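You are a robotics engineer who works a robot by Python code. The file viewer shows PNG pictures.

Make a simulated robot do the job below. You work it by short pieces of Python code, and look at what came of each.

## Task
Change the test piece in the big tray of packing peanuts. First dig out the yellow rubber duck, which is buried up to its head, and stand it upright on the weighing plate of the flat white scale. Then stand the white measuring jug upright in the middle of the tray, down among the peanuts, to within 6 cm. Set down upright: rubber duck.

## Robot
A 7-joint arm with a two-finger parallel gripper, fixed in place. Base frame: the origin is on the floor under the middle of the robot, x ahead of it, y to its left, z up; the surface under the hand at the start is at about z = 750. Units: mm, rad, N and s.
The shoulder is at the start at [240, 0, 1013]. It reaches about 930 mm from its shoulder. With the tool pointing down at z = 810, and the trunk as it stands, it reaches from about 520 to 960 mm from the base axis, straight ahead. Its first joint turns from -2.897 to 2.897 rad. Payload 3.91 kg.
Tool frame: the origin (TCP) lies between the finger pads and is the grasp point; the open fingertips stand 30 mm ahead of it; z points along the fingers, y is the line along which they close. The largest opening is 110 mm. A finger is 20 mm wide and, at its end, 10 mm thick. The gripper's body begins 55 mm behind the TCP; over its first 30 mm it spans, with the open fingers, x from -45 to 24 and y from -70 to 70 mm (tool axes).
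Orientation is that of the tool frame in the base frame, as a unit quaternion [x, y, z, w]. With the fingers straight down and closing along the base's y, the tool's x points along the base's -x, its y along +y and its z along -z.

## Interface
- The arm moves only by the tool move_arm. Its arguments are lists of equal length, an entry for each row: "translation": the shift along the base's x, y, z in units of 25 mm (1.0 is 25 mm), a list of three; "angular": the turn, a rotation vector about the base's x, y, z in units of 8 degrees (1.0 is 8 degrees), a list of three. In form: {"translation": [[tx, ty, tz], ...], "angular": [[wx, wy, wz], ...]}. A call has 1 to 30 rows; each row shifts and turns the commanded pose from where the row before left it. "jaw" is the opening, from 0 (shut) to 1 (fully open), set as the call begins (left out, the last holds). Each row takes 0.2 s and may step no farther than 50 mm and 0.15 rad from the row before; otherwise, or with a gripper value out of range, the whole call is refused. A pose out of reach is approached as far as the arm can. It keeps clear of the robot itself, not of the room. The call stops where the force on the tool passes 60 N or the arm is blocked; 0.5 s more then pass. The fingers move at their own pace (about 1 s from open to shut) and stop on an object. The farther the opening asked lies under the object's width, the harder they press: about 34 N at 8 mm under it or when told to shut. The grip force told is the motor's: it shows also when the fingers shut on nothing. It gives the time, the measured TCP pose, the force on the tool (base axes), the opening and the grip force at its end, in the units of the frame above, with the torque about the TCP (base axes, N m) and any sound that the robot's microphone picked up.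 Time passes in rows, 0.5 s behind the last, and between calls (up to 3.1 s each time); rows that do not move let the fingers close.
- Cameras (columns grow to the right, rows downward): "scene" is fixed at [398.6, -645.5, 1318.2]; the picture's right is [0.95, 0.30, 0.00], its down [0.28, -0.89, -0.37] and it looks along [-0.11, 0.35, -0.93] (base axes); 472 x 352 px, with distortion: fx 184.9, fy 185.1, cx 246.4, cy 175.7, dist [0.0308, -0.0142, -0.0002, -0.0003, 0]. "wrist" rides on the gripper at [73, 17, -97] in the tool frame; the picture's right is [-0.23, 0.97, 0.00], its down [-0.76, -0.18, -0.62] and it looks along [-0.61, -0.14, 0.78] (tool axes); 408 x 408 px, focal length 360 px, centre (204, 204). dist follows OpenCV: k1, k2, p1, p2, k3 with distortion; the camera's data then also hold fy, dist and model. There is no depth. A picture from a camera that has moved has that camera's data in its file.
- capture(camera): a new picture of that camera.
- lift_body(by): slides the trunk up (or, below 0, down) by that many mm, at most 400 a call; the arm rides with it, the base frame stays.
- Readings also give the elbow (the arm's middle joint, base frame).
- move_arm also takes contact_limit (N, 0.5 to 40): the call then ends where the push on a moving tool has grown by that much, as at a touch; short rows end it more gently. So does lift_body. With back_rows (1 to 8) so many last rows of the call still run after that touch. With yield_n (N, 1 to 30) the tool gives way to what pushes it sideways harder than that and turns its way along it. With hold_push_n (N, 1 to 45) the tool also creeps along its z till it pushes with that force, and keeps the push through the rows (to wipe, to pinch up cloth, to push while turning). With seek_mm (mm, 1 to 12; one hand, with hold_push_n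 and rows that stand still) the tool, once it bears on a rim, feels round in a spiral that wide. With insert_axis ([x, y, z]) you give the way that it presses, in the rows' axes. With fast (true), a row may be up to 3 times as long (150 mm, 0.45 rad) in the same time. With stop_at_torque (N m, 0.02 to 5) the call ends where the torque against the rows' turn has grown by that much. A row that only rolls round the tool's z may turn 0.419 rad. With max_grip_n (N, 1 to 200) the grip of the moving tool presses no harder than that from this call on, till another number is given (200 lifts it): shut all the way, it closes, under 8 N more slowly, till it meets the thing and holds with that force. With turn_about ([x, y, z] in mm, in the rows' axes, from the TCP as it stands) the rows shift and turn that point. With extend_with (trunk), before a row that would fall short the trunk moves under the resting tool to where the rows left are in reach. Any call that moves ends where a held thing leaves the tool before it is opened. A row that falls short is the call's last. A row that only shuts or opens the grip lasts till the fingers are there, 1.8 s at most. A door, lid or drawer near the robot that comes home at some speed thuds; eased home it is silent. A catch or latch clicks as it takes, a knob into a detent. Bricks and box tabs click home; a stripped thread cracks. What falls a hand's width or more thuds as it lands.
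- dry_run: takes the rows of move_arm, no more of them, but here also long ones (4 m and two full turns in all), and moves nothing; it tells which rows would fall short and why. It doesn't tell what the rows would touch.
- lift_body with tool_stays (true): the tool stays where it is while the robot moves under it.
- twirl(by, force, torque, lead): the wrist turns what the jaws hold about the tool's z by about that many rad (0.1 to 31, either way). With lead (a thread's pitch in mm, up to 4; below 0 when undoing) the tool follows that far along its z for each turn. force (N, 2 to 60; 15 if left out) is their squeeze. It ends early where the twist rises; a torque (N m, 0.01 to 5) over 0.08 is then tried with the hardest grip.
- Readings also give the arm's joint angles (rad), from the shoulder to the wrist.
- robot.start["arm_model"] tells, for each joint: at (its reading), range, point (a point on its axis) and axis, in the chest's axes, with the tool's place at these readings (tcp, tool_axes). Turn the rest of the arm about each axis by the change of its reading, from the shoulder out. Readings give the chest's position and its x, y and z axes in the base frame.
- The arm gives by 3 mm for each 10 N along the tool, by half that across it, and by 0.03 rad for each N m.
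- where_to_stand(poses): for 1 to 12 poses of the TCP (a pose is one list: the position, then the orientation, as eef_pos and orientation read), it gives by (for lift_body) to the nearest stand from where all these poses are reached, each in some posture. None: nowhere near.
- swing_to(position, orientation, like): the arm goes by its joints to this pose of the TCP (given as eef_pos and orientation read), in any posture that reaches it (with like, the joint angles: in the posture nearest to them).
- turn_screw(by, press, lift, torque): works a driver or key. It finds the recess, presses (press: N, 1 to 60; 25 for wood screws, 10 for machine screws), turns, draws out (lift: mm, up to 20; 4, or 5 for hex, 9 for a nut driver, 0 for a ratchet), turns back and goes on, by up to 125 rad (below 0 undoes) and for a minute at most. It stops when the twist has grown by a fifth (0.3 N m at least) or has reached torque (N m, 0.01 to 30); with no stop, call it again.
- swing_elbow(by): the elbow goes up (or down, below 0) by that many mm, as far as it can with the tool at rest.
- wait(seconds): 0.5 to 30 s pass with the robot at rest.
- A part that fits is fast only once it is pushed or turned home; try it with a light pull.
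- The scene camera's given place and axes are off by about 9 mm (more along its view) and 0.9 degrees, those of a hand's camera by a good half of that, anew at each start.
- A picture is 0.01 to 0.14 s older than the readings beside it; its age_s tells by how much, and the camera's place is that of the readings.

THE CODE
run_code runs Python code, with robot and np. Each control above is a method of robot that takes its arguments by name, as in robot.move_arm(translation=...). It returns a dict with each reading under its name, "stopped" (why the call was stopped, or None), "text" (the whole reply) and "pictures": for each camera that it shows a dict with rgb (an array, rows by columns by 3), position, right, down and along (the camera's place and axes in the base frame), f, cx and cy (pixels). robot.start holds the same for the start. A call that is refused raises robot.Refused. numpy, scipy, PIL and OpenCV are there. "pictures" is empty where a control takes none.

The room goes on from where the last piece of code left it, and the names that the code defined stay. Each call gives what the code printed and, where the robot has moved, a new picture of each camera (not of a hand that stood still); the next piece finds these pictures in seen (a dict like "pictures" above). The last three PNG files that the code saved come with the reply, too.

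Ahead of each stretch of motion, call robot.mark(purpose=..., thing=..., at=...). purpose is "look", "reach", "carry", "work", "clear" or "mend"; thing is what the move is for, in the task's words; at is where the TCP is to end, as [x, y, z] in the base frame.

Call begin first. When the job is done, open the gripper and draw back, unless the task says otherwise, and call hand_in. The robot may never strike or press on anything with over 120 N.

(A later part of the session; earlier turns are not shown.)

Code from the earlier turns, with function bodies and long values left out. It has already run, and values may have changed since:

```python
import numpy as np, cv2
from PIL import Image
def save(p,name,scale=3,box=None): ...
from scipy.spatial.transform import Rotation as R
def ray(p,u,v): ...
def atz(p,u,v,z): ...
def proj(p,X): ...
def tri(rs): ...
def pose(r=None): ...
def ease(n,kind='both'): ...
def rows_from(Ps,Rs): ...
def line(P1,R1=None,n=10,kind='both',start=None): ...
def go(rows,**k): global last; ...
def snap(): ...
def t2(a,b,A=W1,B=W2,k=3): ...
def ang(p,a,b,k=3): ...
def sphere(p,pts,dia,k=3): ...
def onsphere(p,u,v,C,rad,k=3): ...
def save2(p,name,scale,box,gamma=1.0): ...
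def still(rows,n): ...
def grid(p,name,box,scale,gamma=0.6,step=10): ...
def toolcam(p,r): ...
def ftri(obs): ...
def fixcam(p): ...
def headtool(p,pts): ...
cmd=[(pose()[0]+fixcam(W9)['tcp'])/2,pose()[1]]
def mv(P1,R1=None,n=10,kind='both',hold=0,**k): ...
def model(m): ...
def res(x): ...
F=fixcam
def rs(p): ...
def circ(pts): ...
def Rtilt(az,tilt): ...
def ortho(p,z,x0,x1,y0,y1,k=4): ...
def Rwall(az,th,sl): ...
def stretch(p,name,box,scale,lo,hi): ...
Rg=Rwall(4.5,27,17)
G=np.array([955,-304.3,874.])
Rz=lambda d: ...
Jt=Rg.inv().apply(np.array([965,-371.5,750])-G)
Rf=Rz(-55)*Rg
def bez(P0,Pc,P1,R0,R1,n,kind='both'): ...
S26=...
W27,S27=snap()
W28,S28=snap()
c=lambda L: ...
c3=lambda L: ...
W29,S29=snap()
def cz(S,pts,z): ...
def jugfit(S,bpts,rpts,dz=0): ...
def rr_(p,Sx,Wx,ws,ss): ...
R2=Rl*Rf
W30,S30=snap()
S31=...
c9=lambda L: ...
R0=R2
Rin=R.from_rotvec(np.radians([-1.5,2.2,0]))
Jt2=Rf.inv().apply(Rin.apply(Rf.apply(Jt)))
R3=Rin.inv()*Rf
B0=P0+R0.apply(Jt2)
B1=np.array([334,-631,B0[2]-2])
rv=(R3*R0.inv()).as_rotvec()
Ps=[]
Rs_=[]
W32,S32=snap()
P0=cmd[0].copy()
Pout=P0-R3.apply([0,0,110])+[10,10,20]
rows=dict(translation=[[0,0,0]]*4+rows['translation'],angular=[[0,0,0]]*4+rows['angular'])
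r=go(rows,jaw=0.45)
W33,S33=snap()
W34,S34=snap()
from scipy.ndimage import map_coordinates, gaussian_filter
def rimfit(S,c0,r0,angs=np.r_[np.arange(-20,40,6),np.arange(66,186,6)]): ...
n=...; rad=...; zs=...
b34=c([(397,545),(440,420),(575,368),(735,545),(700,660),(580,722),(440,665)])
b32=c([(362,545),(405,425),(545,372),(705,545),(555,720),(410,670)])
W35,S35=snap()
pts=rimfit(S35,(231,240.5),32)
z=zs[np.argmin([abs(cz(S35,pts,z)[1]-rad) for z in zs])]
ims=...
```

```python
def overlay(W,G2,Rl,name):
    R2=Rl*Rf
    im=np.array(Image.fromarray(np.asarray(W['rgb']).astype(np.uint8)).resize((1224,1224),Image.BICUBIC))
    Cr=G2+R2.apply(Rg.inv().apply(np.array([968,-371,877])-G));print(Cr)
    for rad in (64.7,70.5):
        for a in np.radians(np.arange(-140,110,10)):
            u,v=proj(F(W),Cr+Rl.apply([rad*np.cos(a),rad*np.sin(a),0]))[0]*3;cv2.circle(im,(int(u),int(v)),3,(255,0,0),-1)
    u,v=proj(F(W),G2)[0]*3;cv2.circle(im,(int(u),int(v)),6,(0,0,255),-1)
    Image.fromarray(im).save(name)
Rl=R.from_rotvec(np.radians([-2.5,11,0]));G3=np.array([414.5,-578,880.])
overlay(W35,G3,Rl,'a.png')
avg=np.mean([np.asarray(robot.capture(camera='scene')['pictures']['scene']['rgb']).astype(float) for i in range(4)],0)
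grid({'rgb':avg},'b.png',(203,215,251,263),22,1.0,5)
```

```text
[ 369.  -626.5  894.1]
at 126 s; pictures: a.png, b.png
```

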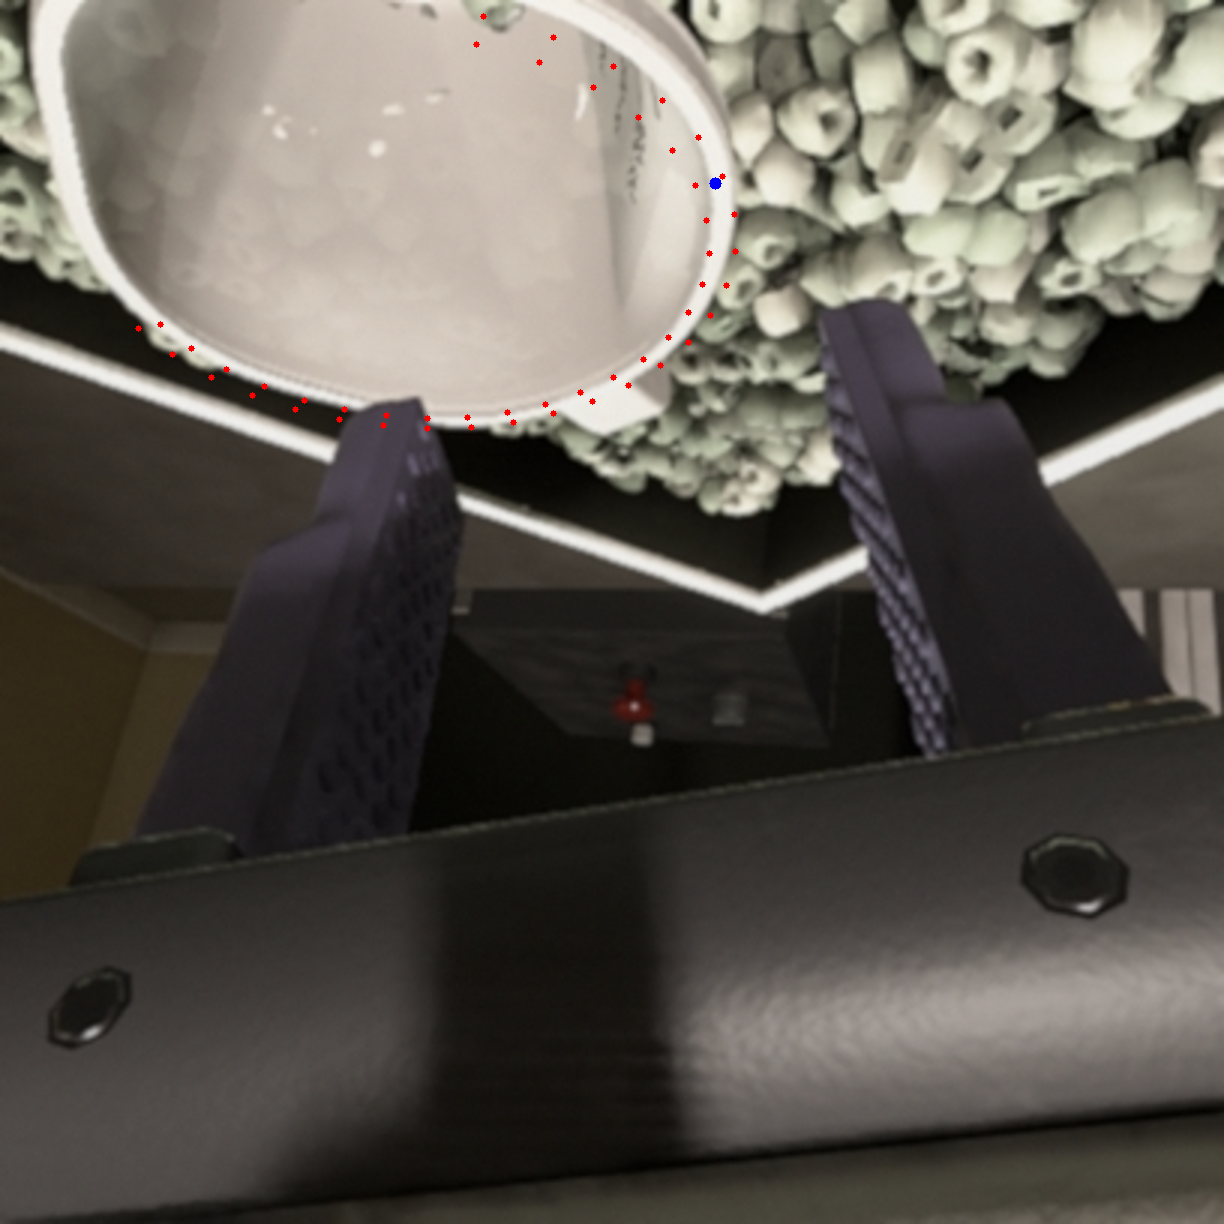

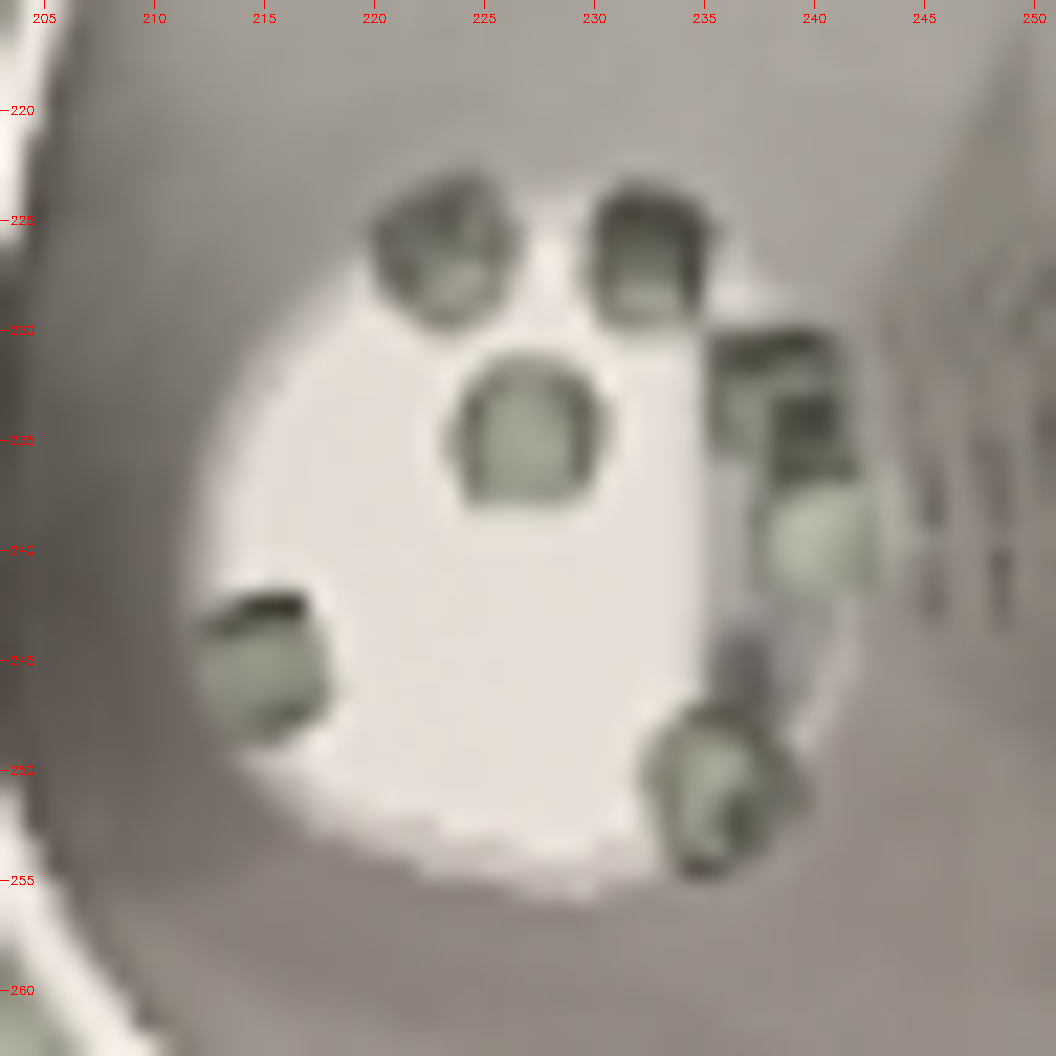

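```python
Rl=R.from_rotvec(np.radians([-3.3,10.5,0]));G3=np.array([415,-576,877.]);R4=Rl*Rf
print(robot.dry_run(**line(G3,R4,8,start=tuple(cmd)))['text'])
robot.mark(purpose="mend",thing="white measuring jug",at=G3.tolist())
r=mv(G3-R4.apply([0,0,40]),R4,7,jaw=0.3)
r=mv(G3,R4,8,'lin',contact_limit=3)
W36,S36=snap()
save2(W36,'a.png',3,None,1.0);grid(S36,'c.png',(175,190,275,290),10,1.0,10)
def rimpos(S,c0,r0=32):
    pts=rimfit(S,c0,r0);z=zs[np.argmin([abs(cz(S,pts,z)[1]-rad) for z in zs])];return cz(S,pts,z)[0],z
print(rimpos(S36,(232,240.5)))
```

```text
every row is in reach
time: 131.5
eef_pos: [420.3, -554.8, 908.4]
orientation: [0.354, 0.889, -0.281, 0.078]
wrist_force: [-0.2, 0.5, 0.0]
moment: [0.04, 0.01, -0.01]
opening: 33.7
finger_force: 0.0
joint angles: [0.225, 1.627, 1.449, 1.868, 1.735, 1.133, 1.754]
elbow: [582.2, -114.6, 1038.8]
joints allow a turn about the tool's z of: [1.222, -5.236]
trunk travel left (down, up): [-528.0, 154.0]
chest position: [140.2, 1.1, 1013.8]
chest axes: [[1.0, 0.0, 0.0001], [0.0, 1.0, 0.0], [-0.0001, 0.0, 1.0]]
time: 133.6
eef_pos: [415.6, -577.1, 875.0]
orientation: [0.354, 0.889, -0.281, 0.078]
wrist_force: [0.0, -0.1, -0.8]
moment: [0.04, -0.03, -0.01]
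opening: 33.7
finger_force: 0.1
joint angles: [0.281, 1.59, 1.506, 1.808, 1.791, 1.091, 1.754]
elbow: [575.2, -132.8, 1024.8]
joints allow a turn about the tool's z of: [1.222, -5.411]
trunk travel left (down, up): [-528.0, 154.0]
chest position: [140.2, 1.1, 1013.8]
chest axes: [[1.0, 0.0, 0.0], [0.0, 1.0, 0.0], [0.0, 0.0, 1.0]]
(array([ 362.9, -632.8]), np.float64(893.0))
at 134 s; pictures: scene, wrist, a.png, c.png
```

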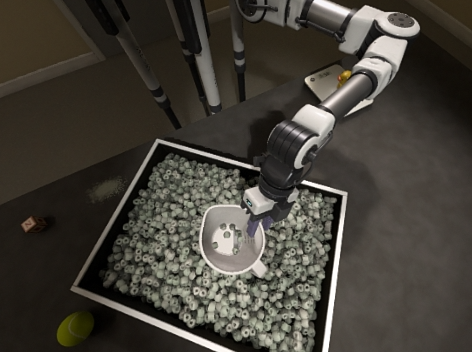

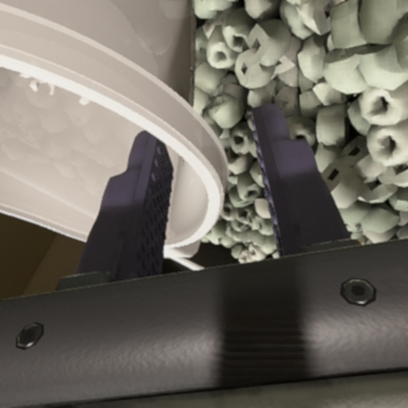

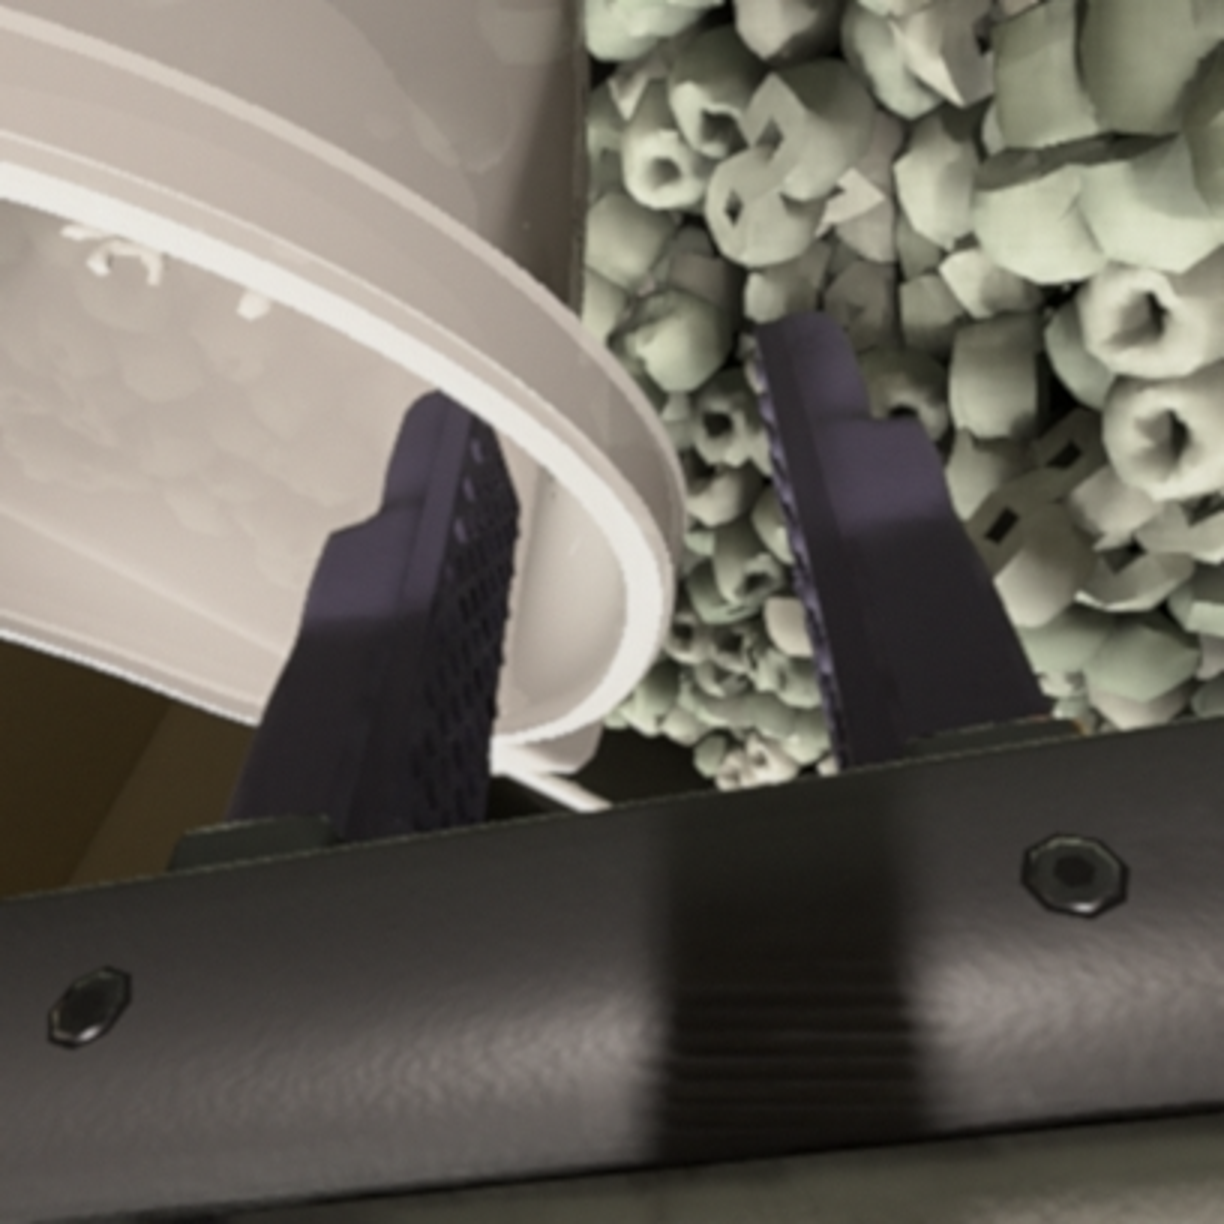

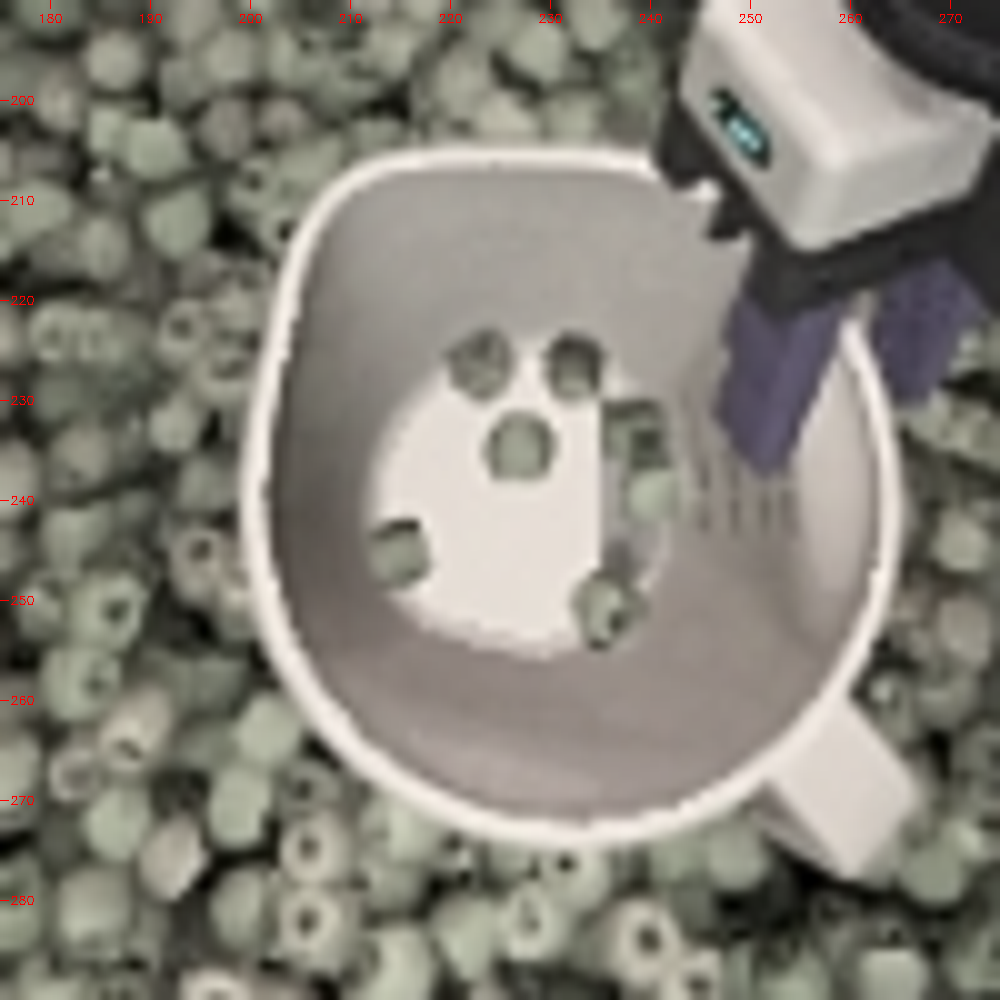

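```python
robot.mark(purpose="mend",thing="white measuring jug",at=G3.tolist())
r=mv(G3+[0,0,-1],R4,1,'lin',hold=4,jaw=0.0,max_grip_n=34)
if 9<r['opening']<14:
    Rin=R.from_rotvec(np.radians([-1.8,4.3,0]))
    Jt2=Rf.inv().apply(Rin.apply(Rf.apply(Jt)));R5=Rin.inv()*Rf
    B0=cmd[0]+R4.apply(Jt2);B1=B0+[17,1,-6];print(B0)
    rv=(R5*R4.inv()).as_rotvec();Ps=[];Rs_=[]
    n=27
    for i in range(n+1):
        a=0.5-0.5*np.cos(np.pi*min(1,i/9))
        t=max(0,(i-6)/(n-6));tw=20*np.sin(2*np.pi*2*t)*np.sin(np.pi*t**0.6)
        Ri=Rz(tw)*R.from_rotvec(rv*a)*R4;Rs_.append(Ri);Ps.append(B0+(B1-B0)*a-Ri.apply(Jt2))
    rows=still(rows_from(Ps,Rs_),3)
    mx=max(np.linalg.norm(a) for a in rows['angular'])*8;print(mx)
    if mx>8.4:
        k=8.2/mx;Ps=[];Rs_=[]
        for i in range(n+1):
            a=0.5-0.5*np.cos(np.pi*min(1,i/9))
            t=max(0,(i-6)/(n-6));tw=k*20*np.sin(2*np.pi*2*t)*np.sin(np.pi*t**0.6)
            Ri=Rz(tw)*R.from_rotvec(rv*a)*R4;Rs_.append(Ri);Ps.append(B0+(B1-B0)*a-Ri.apply(Jt2))
        rows=still(rows_from(Ps,Rs_),3)
    robot.mark(purpose="mend",thing="white measuring jug (seat it upright among the peanuts)",at=Ps[-1].tolist())
    r=go(rows,hold_push_n=3,insert_axis=[0,0,-1]);cmd[:]=[np.r_[Ps[-1][:2],pose()[0][2]],R5]
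    W37,S37=snap()
    save2(W37,'a.png',3,None,1.0);save2(S37,'b.png',3,None,0.9);grid(S37,'c.png',(180,190,270,290),11,1.0,10)
    print(rimpos(S37,(229,240.5)))
```

```text
time: 135.3
eef_pos: [416.0, -577.1, 875.8]
orientation: [0.354, 0.889, -0.281, 0.078]
wrist_force: [0.1, 0.1, 0.4]
mean force: [-0.3, -0.39, 0.46]
moment: [-0.05, 0.01, 0.04]
opening: 12.2
finger_force: 33.7
joint angles: [0.279, 1.59, 1.506, 1.81, 1.792, 1.089, 1.752]
elbow: [575.2, -132.8, 1024.8]
joints allow a turn about the tool's z of: [1.222, -5.411]
trunk travel left (down, up): [-528.0, 154.0]
chest position: [140.2, 1.1, 1013.8]
chest axes: [[1.0, 0.0, 0.0], [0.0, 1.0, 0.0], [0.0, 0.0, 1.0]]
[ 336.3 -632.9  773.3]
11.53654056699501
time: 141.6
eef_pos: [403.6, -585.0, 882.8]
orientation: [0.388, 0.883, -0.197, 0.177]
wrist_force: [0.2, -1.5, 2.9]
mean force: [0.85, -0.3, 2.58]
moment: [-0.16, 0.0, 0.0]
opening: 12.3
finger_force: 34.3
joint angles: [0.405, 1.738, 1.59, 1.792, 1.864, 1.213, 1.684]
elbow: [552.3, -173.9, 1074.3]
joints allow a turn about the tool's z of: [1.396, -5.411]
trunk travel left (down, up): [-528.0, 154.0]
chest position: [140.1, 1.2, 1013.8]
chest axes: [[1.0, 0.0, 0.0001], [0.0, 1.0, -0.0002], [-0.0001, 0.0002, 1.0]]
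(array([ 355.5, -642.7]), np.float64(892.5))
at 142 s; pictures: scene, wrist, a.png, b.png, c.png
```

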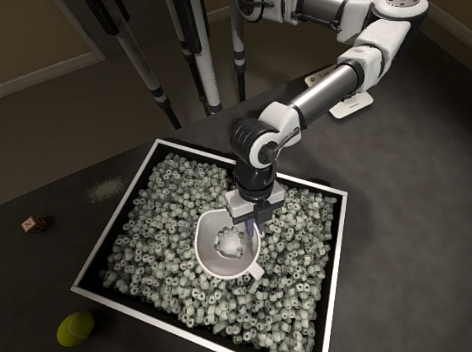

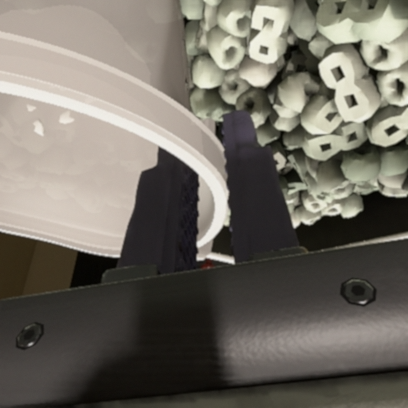

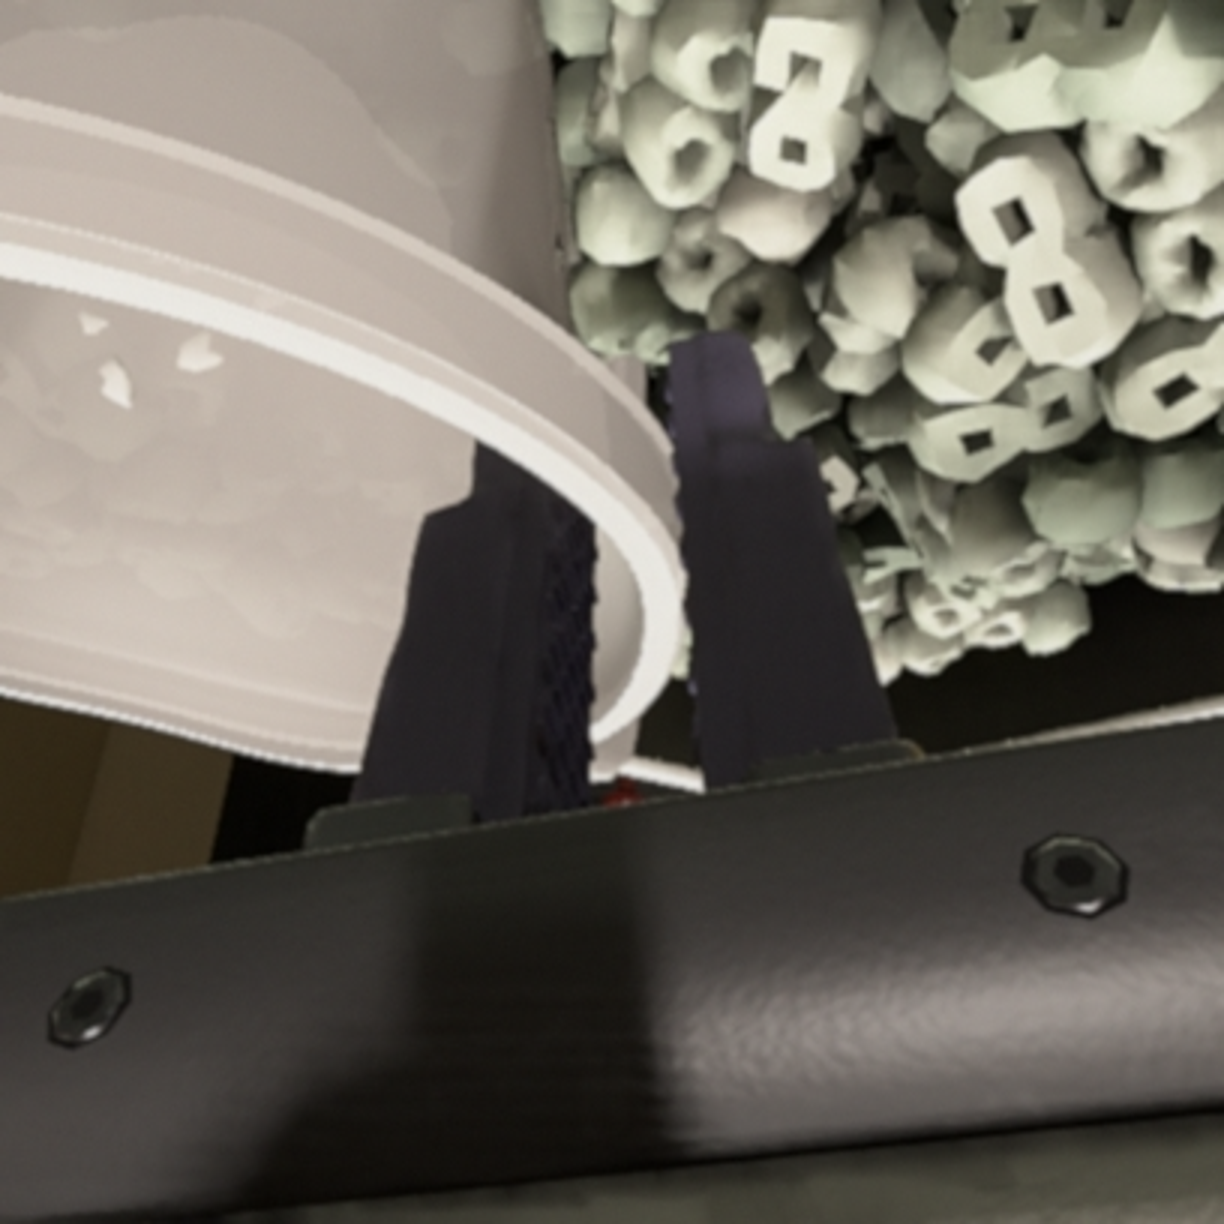

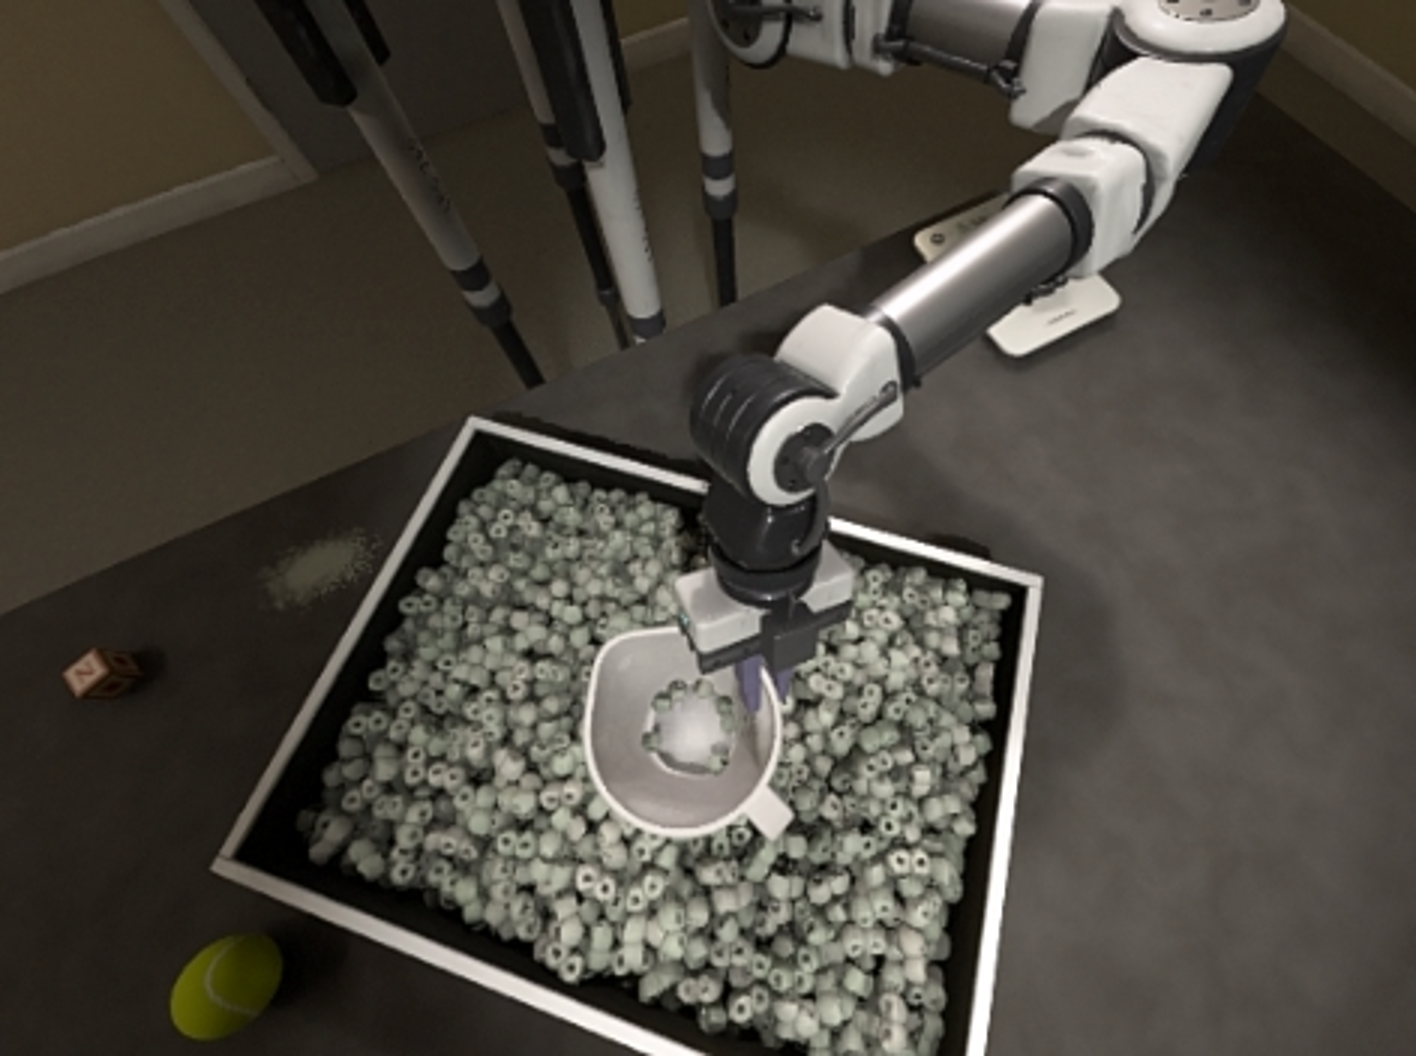

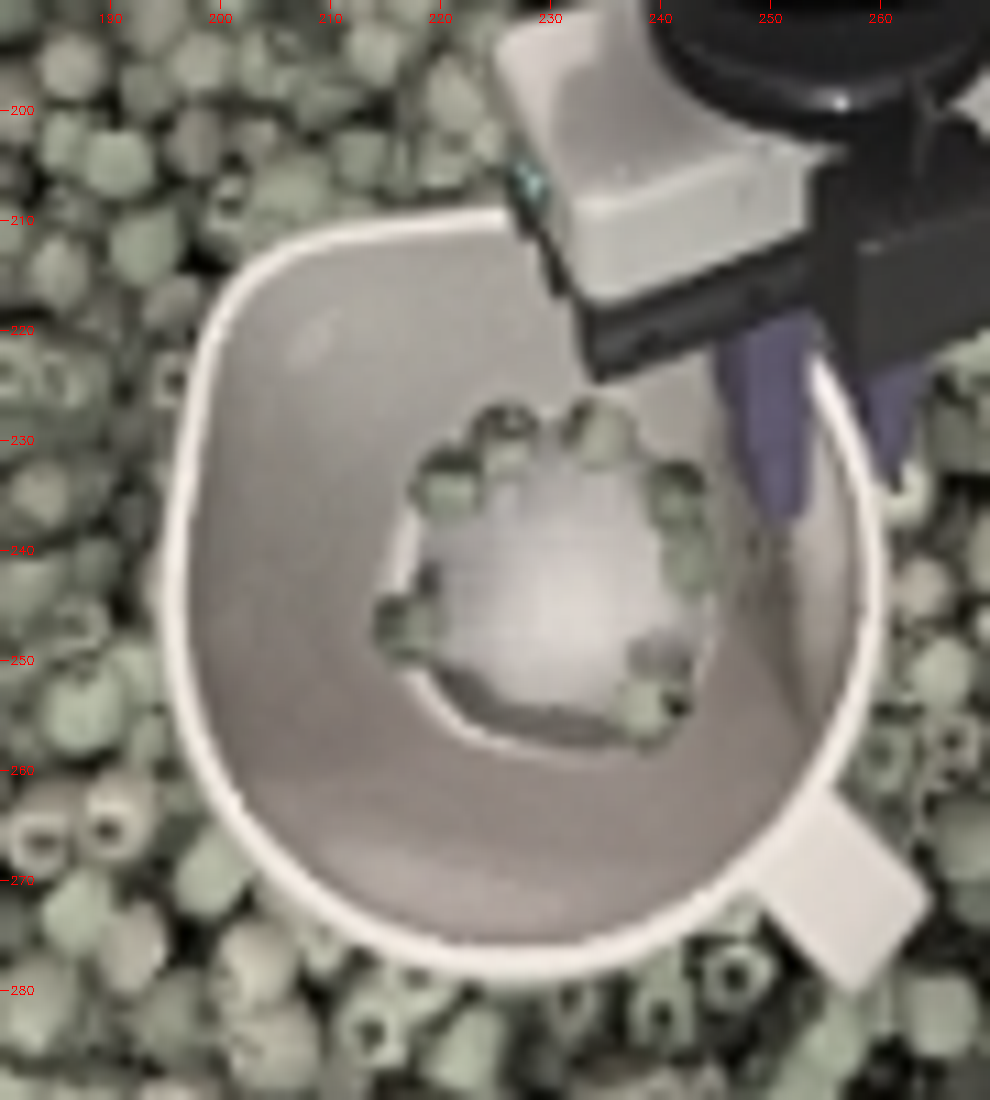

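```python
robot.mark(purpose="clear",thing="white measuring jug",at=cmd[0].tolist())
r=go(dict(translation=[[0,0,0]]*5,angular=[[0,0,0]]*5),jaw=0.27)
W38,S38=snap()
save2(W38,'a.png',3,None,1.0);grid(S38,'c.png',(180,190,270,290),11,1.0,10)
print(rimpos(S38,(228.5,244)))
```

```text
time: 143.8
eef_pos: [402.8, -584.4, 882.1]
orientation: [0.388, 0.883, -0.197, 0.177]
wrist_force: [0.0, -0.2, 0.0]
mean force: [0.01, 0.15, 0.57]
moment: [-0.02, 0.02, 0.01]
opening: 30.0
finger_force: 0.0
joint angles: [0.405, 1.738, 1.592, 1.792, 1.864, 1.213, 1.682]
elbow: [552.3, -173.9, 1074.3]
joints allow a turn about the tool's z of: [1.396, -5.411]
trunk travel left (down, up): [-528.0, 154.0]
chest position: [140.2, 1.1, 1013.8]
chest axes: [[1.0, 0.0, 0.0], [0.0, 1.0, 0.0], [0.0, 0.0, 1.0]]
(array([ 353.8, -646.3]), np.float64(890.0))
at 144 s; pictures: scene, wrist, a.png, c.png
```

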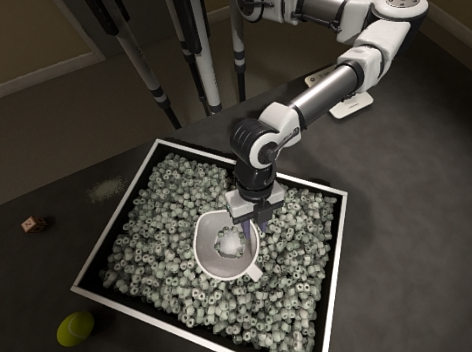

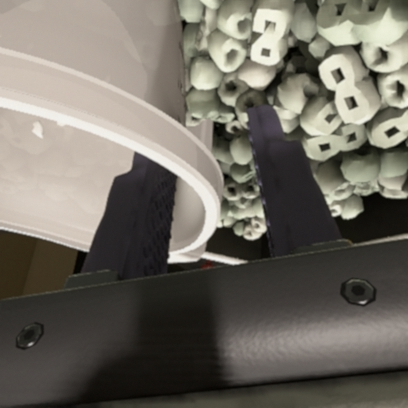

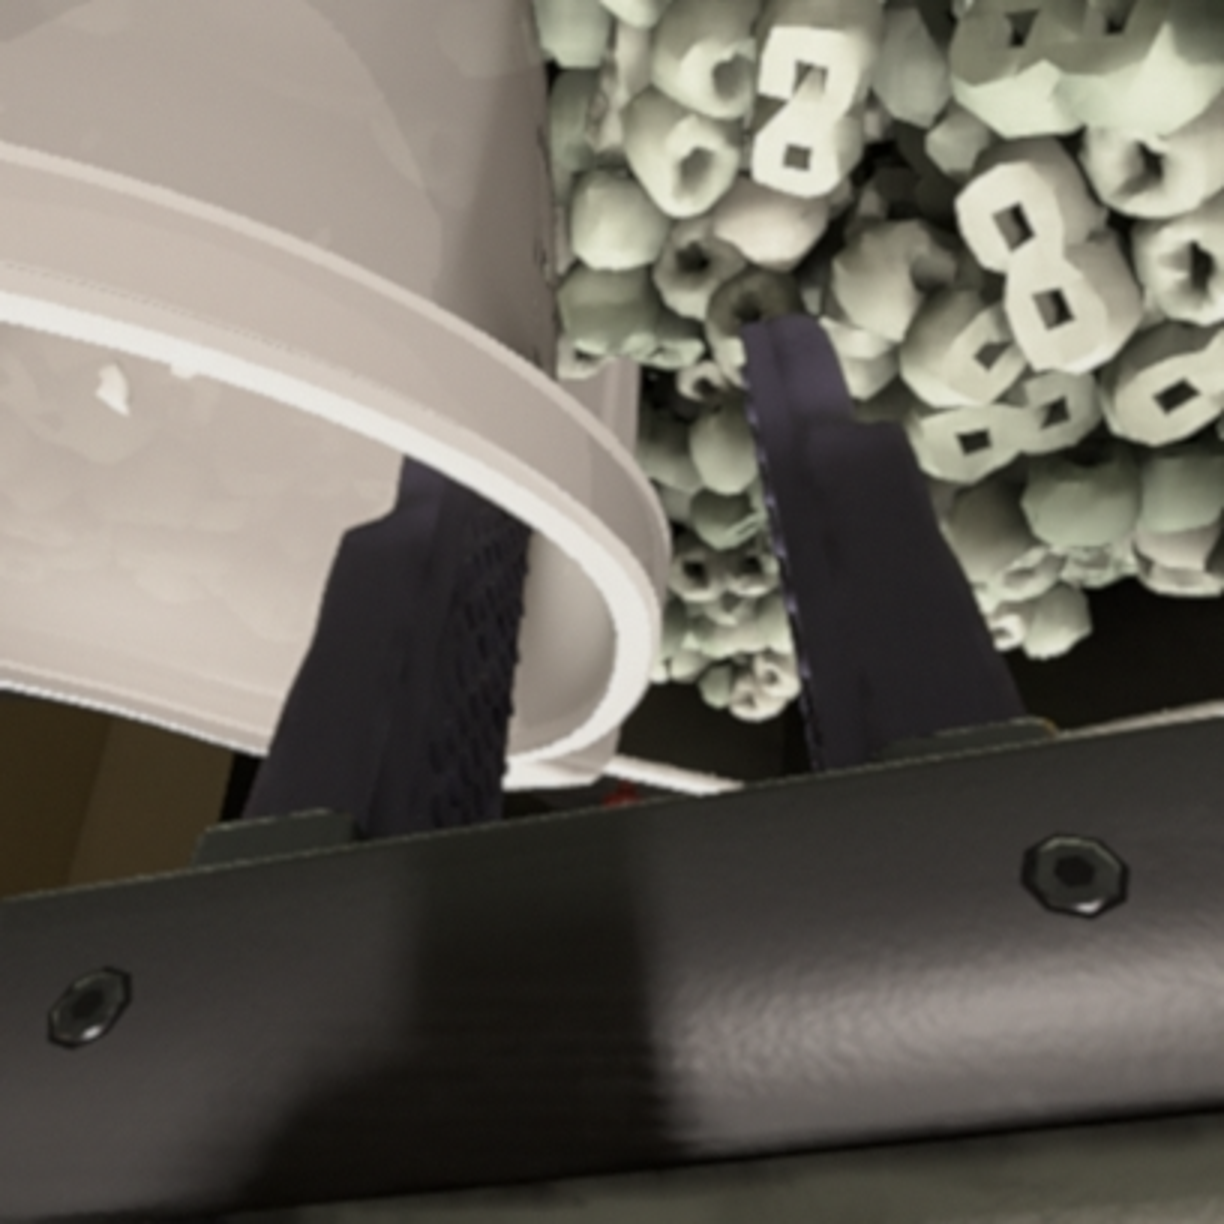

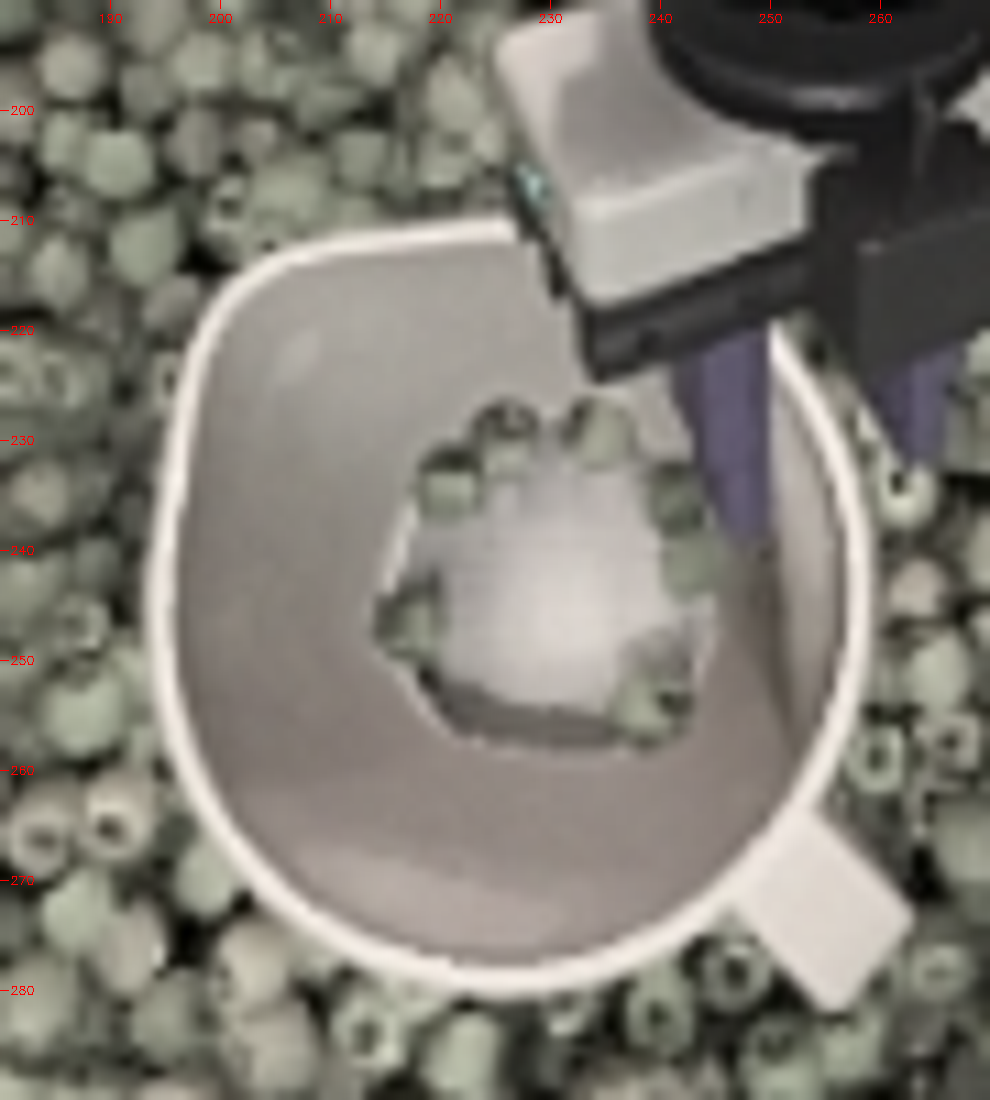

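```python
P0=cmd[0].copy();Pout=P0-R5.apply([0,0,125])+[10,10,20]
robot.mark(purpose="clear",thing="white measuring jug",at=Pout.tolist())
rows=bez(P0,P0-R5.apply([0,0,70]),Pout,cmd[1],R5,11)
r=go(rows,jaw=0.5);cmd[:]=[Pout,R5] if not r['stopped'] else pose(r)
W39,S39=snap();print(rimpos(S39,(226.5,245)))
robot.wait(seconds=4)
W40,S40=snap();print(rimpos(S40,(226.5,245)))
save2(W40,'a.png',3,None,1.0);save2(S40,'b.png',3,None,0.8);grid(S40,'c.png',(180,190,270,290),11,1.0,10)
```

```text
time: 146.3
eef_pos: [396.2, -514.2, 1007.8]
orientation: [0.388, 0.883, -0.197, 0.177]
wrist_force: [0.1, 0.2, -0.2]
moment: [-0.03, 0.02, 0.02]
opening: 55.0
finger_force: 0.1
joint angles: [0.241, 1.906, 1.337, 1.943, 1.621, 1.36, 1.702]
elbow: [558.4, -113.9, 1139.4]
joints allow a turn about the tool's z of: [1.222, -4.712]
trunk travel left (down, up): [-529.0, 153.0]
chest position: [140.2, 1.1, 1013.8]
chest axes: [[1.0, 0.0, 0.0], [0.0, 1.0, 0.0], [0.0, 0.0, 1.0]]
(array([ 353.2, -646.2]), np.float64(889.5))
(array([ 353.2, -646.2]), np.float64(890.0))
at 151 s; pictures: scene, wrist, a.png, b.png, c.png
```

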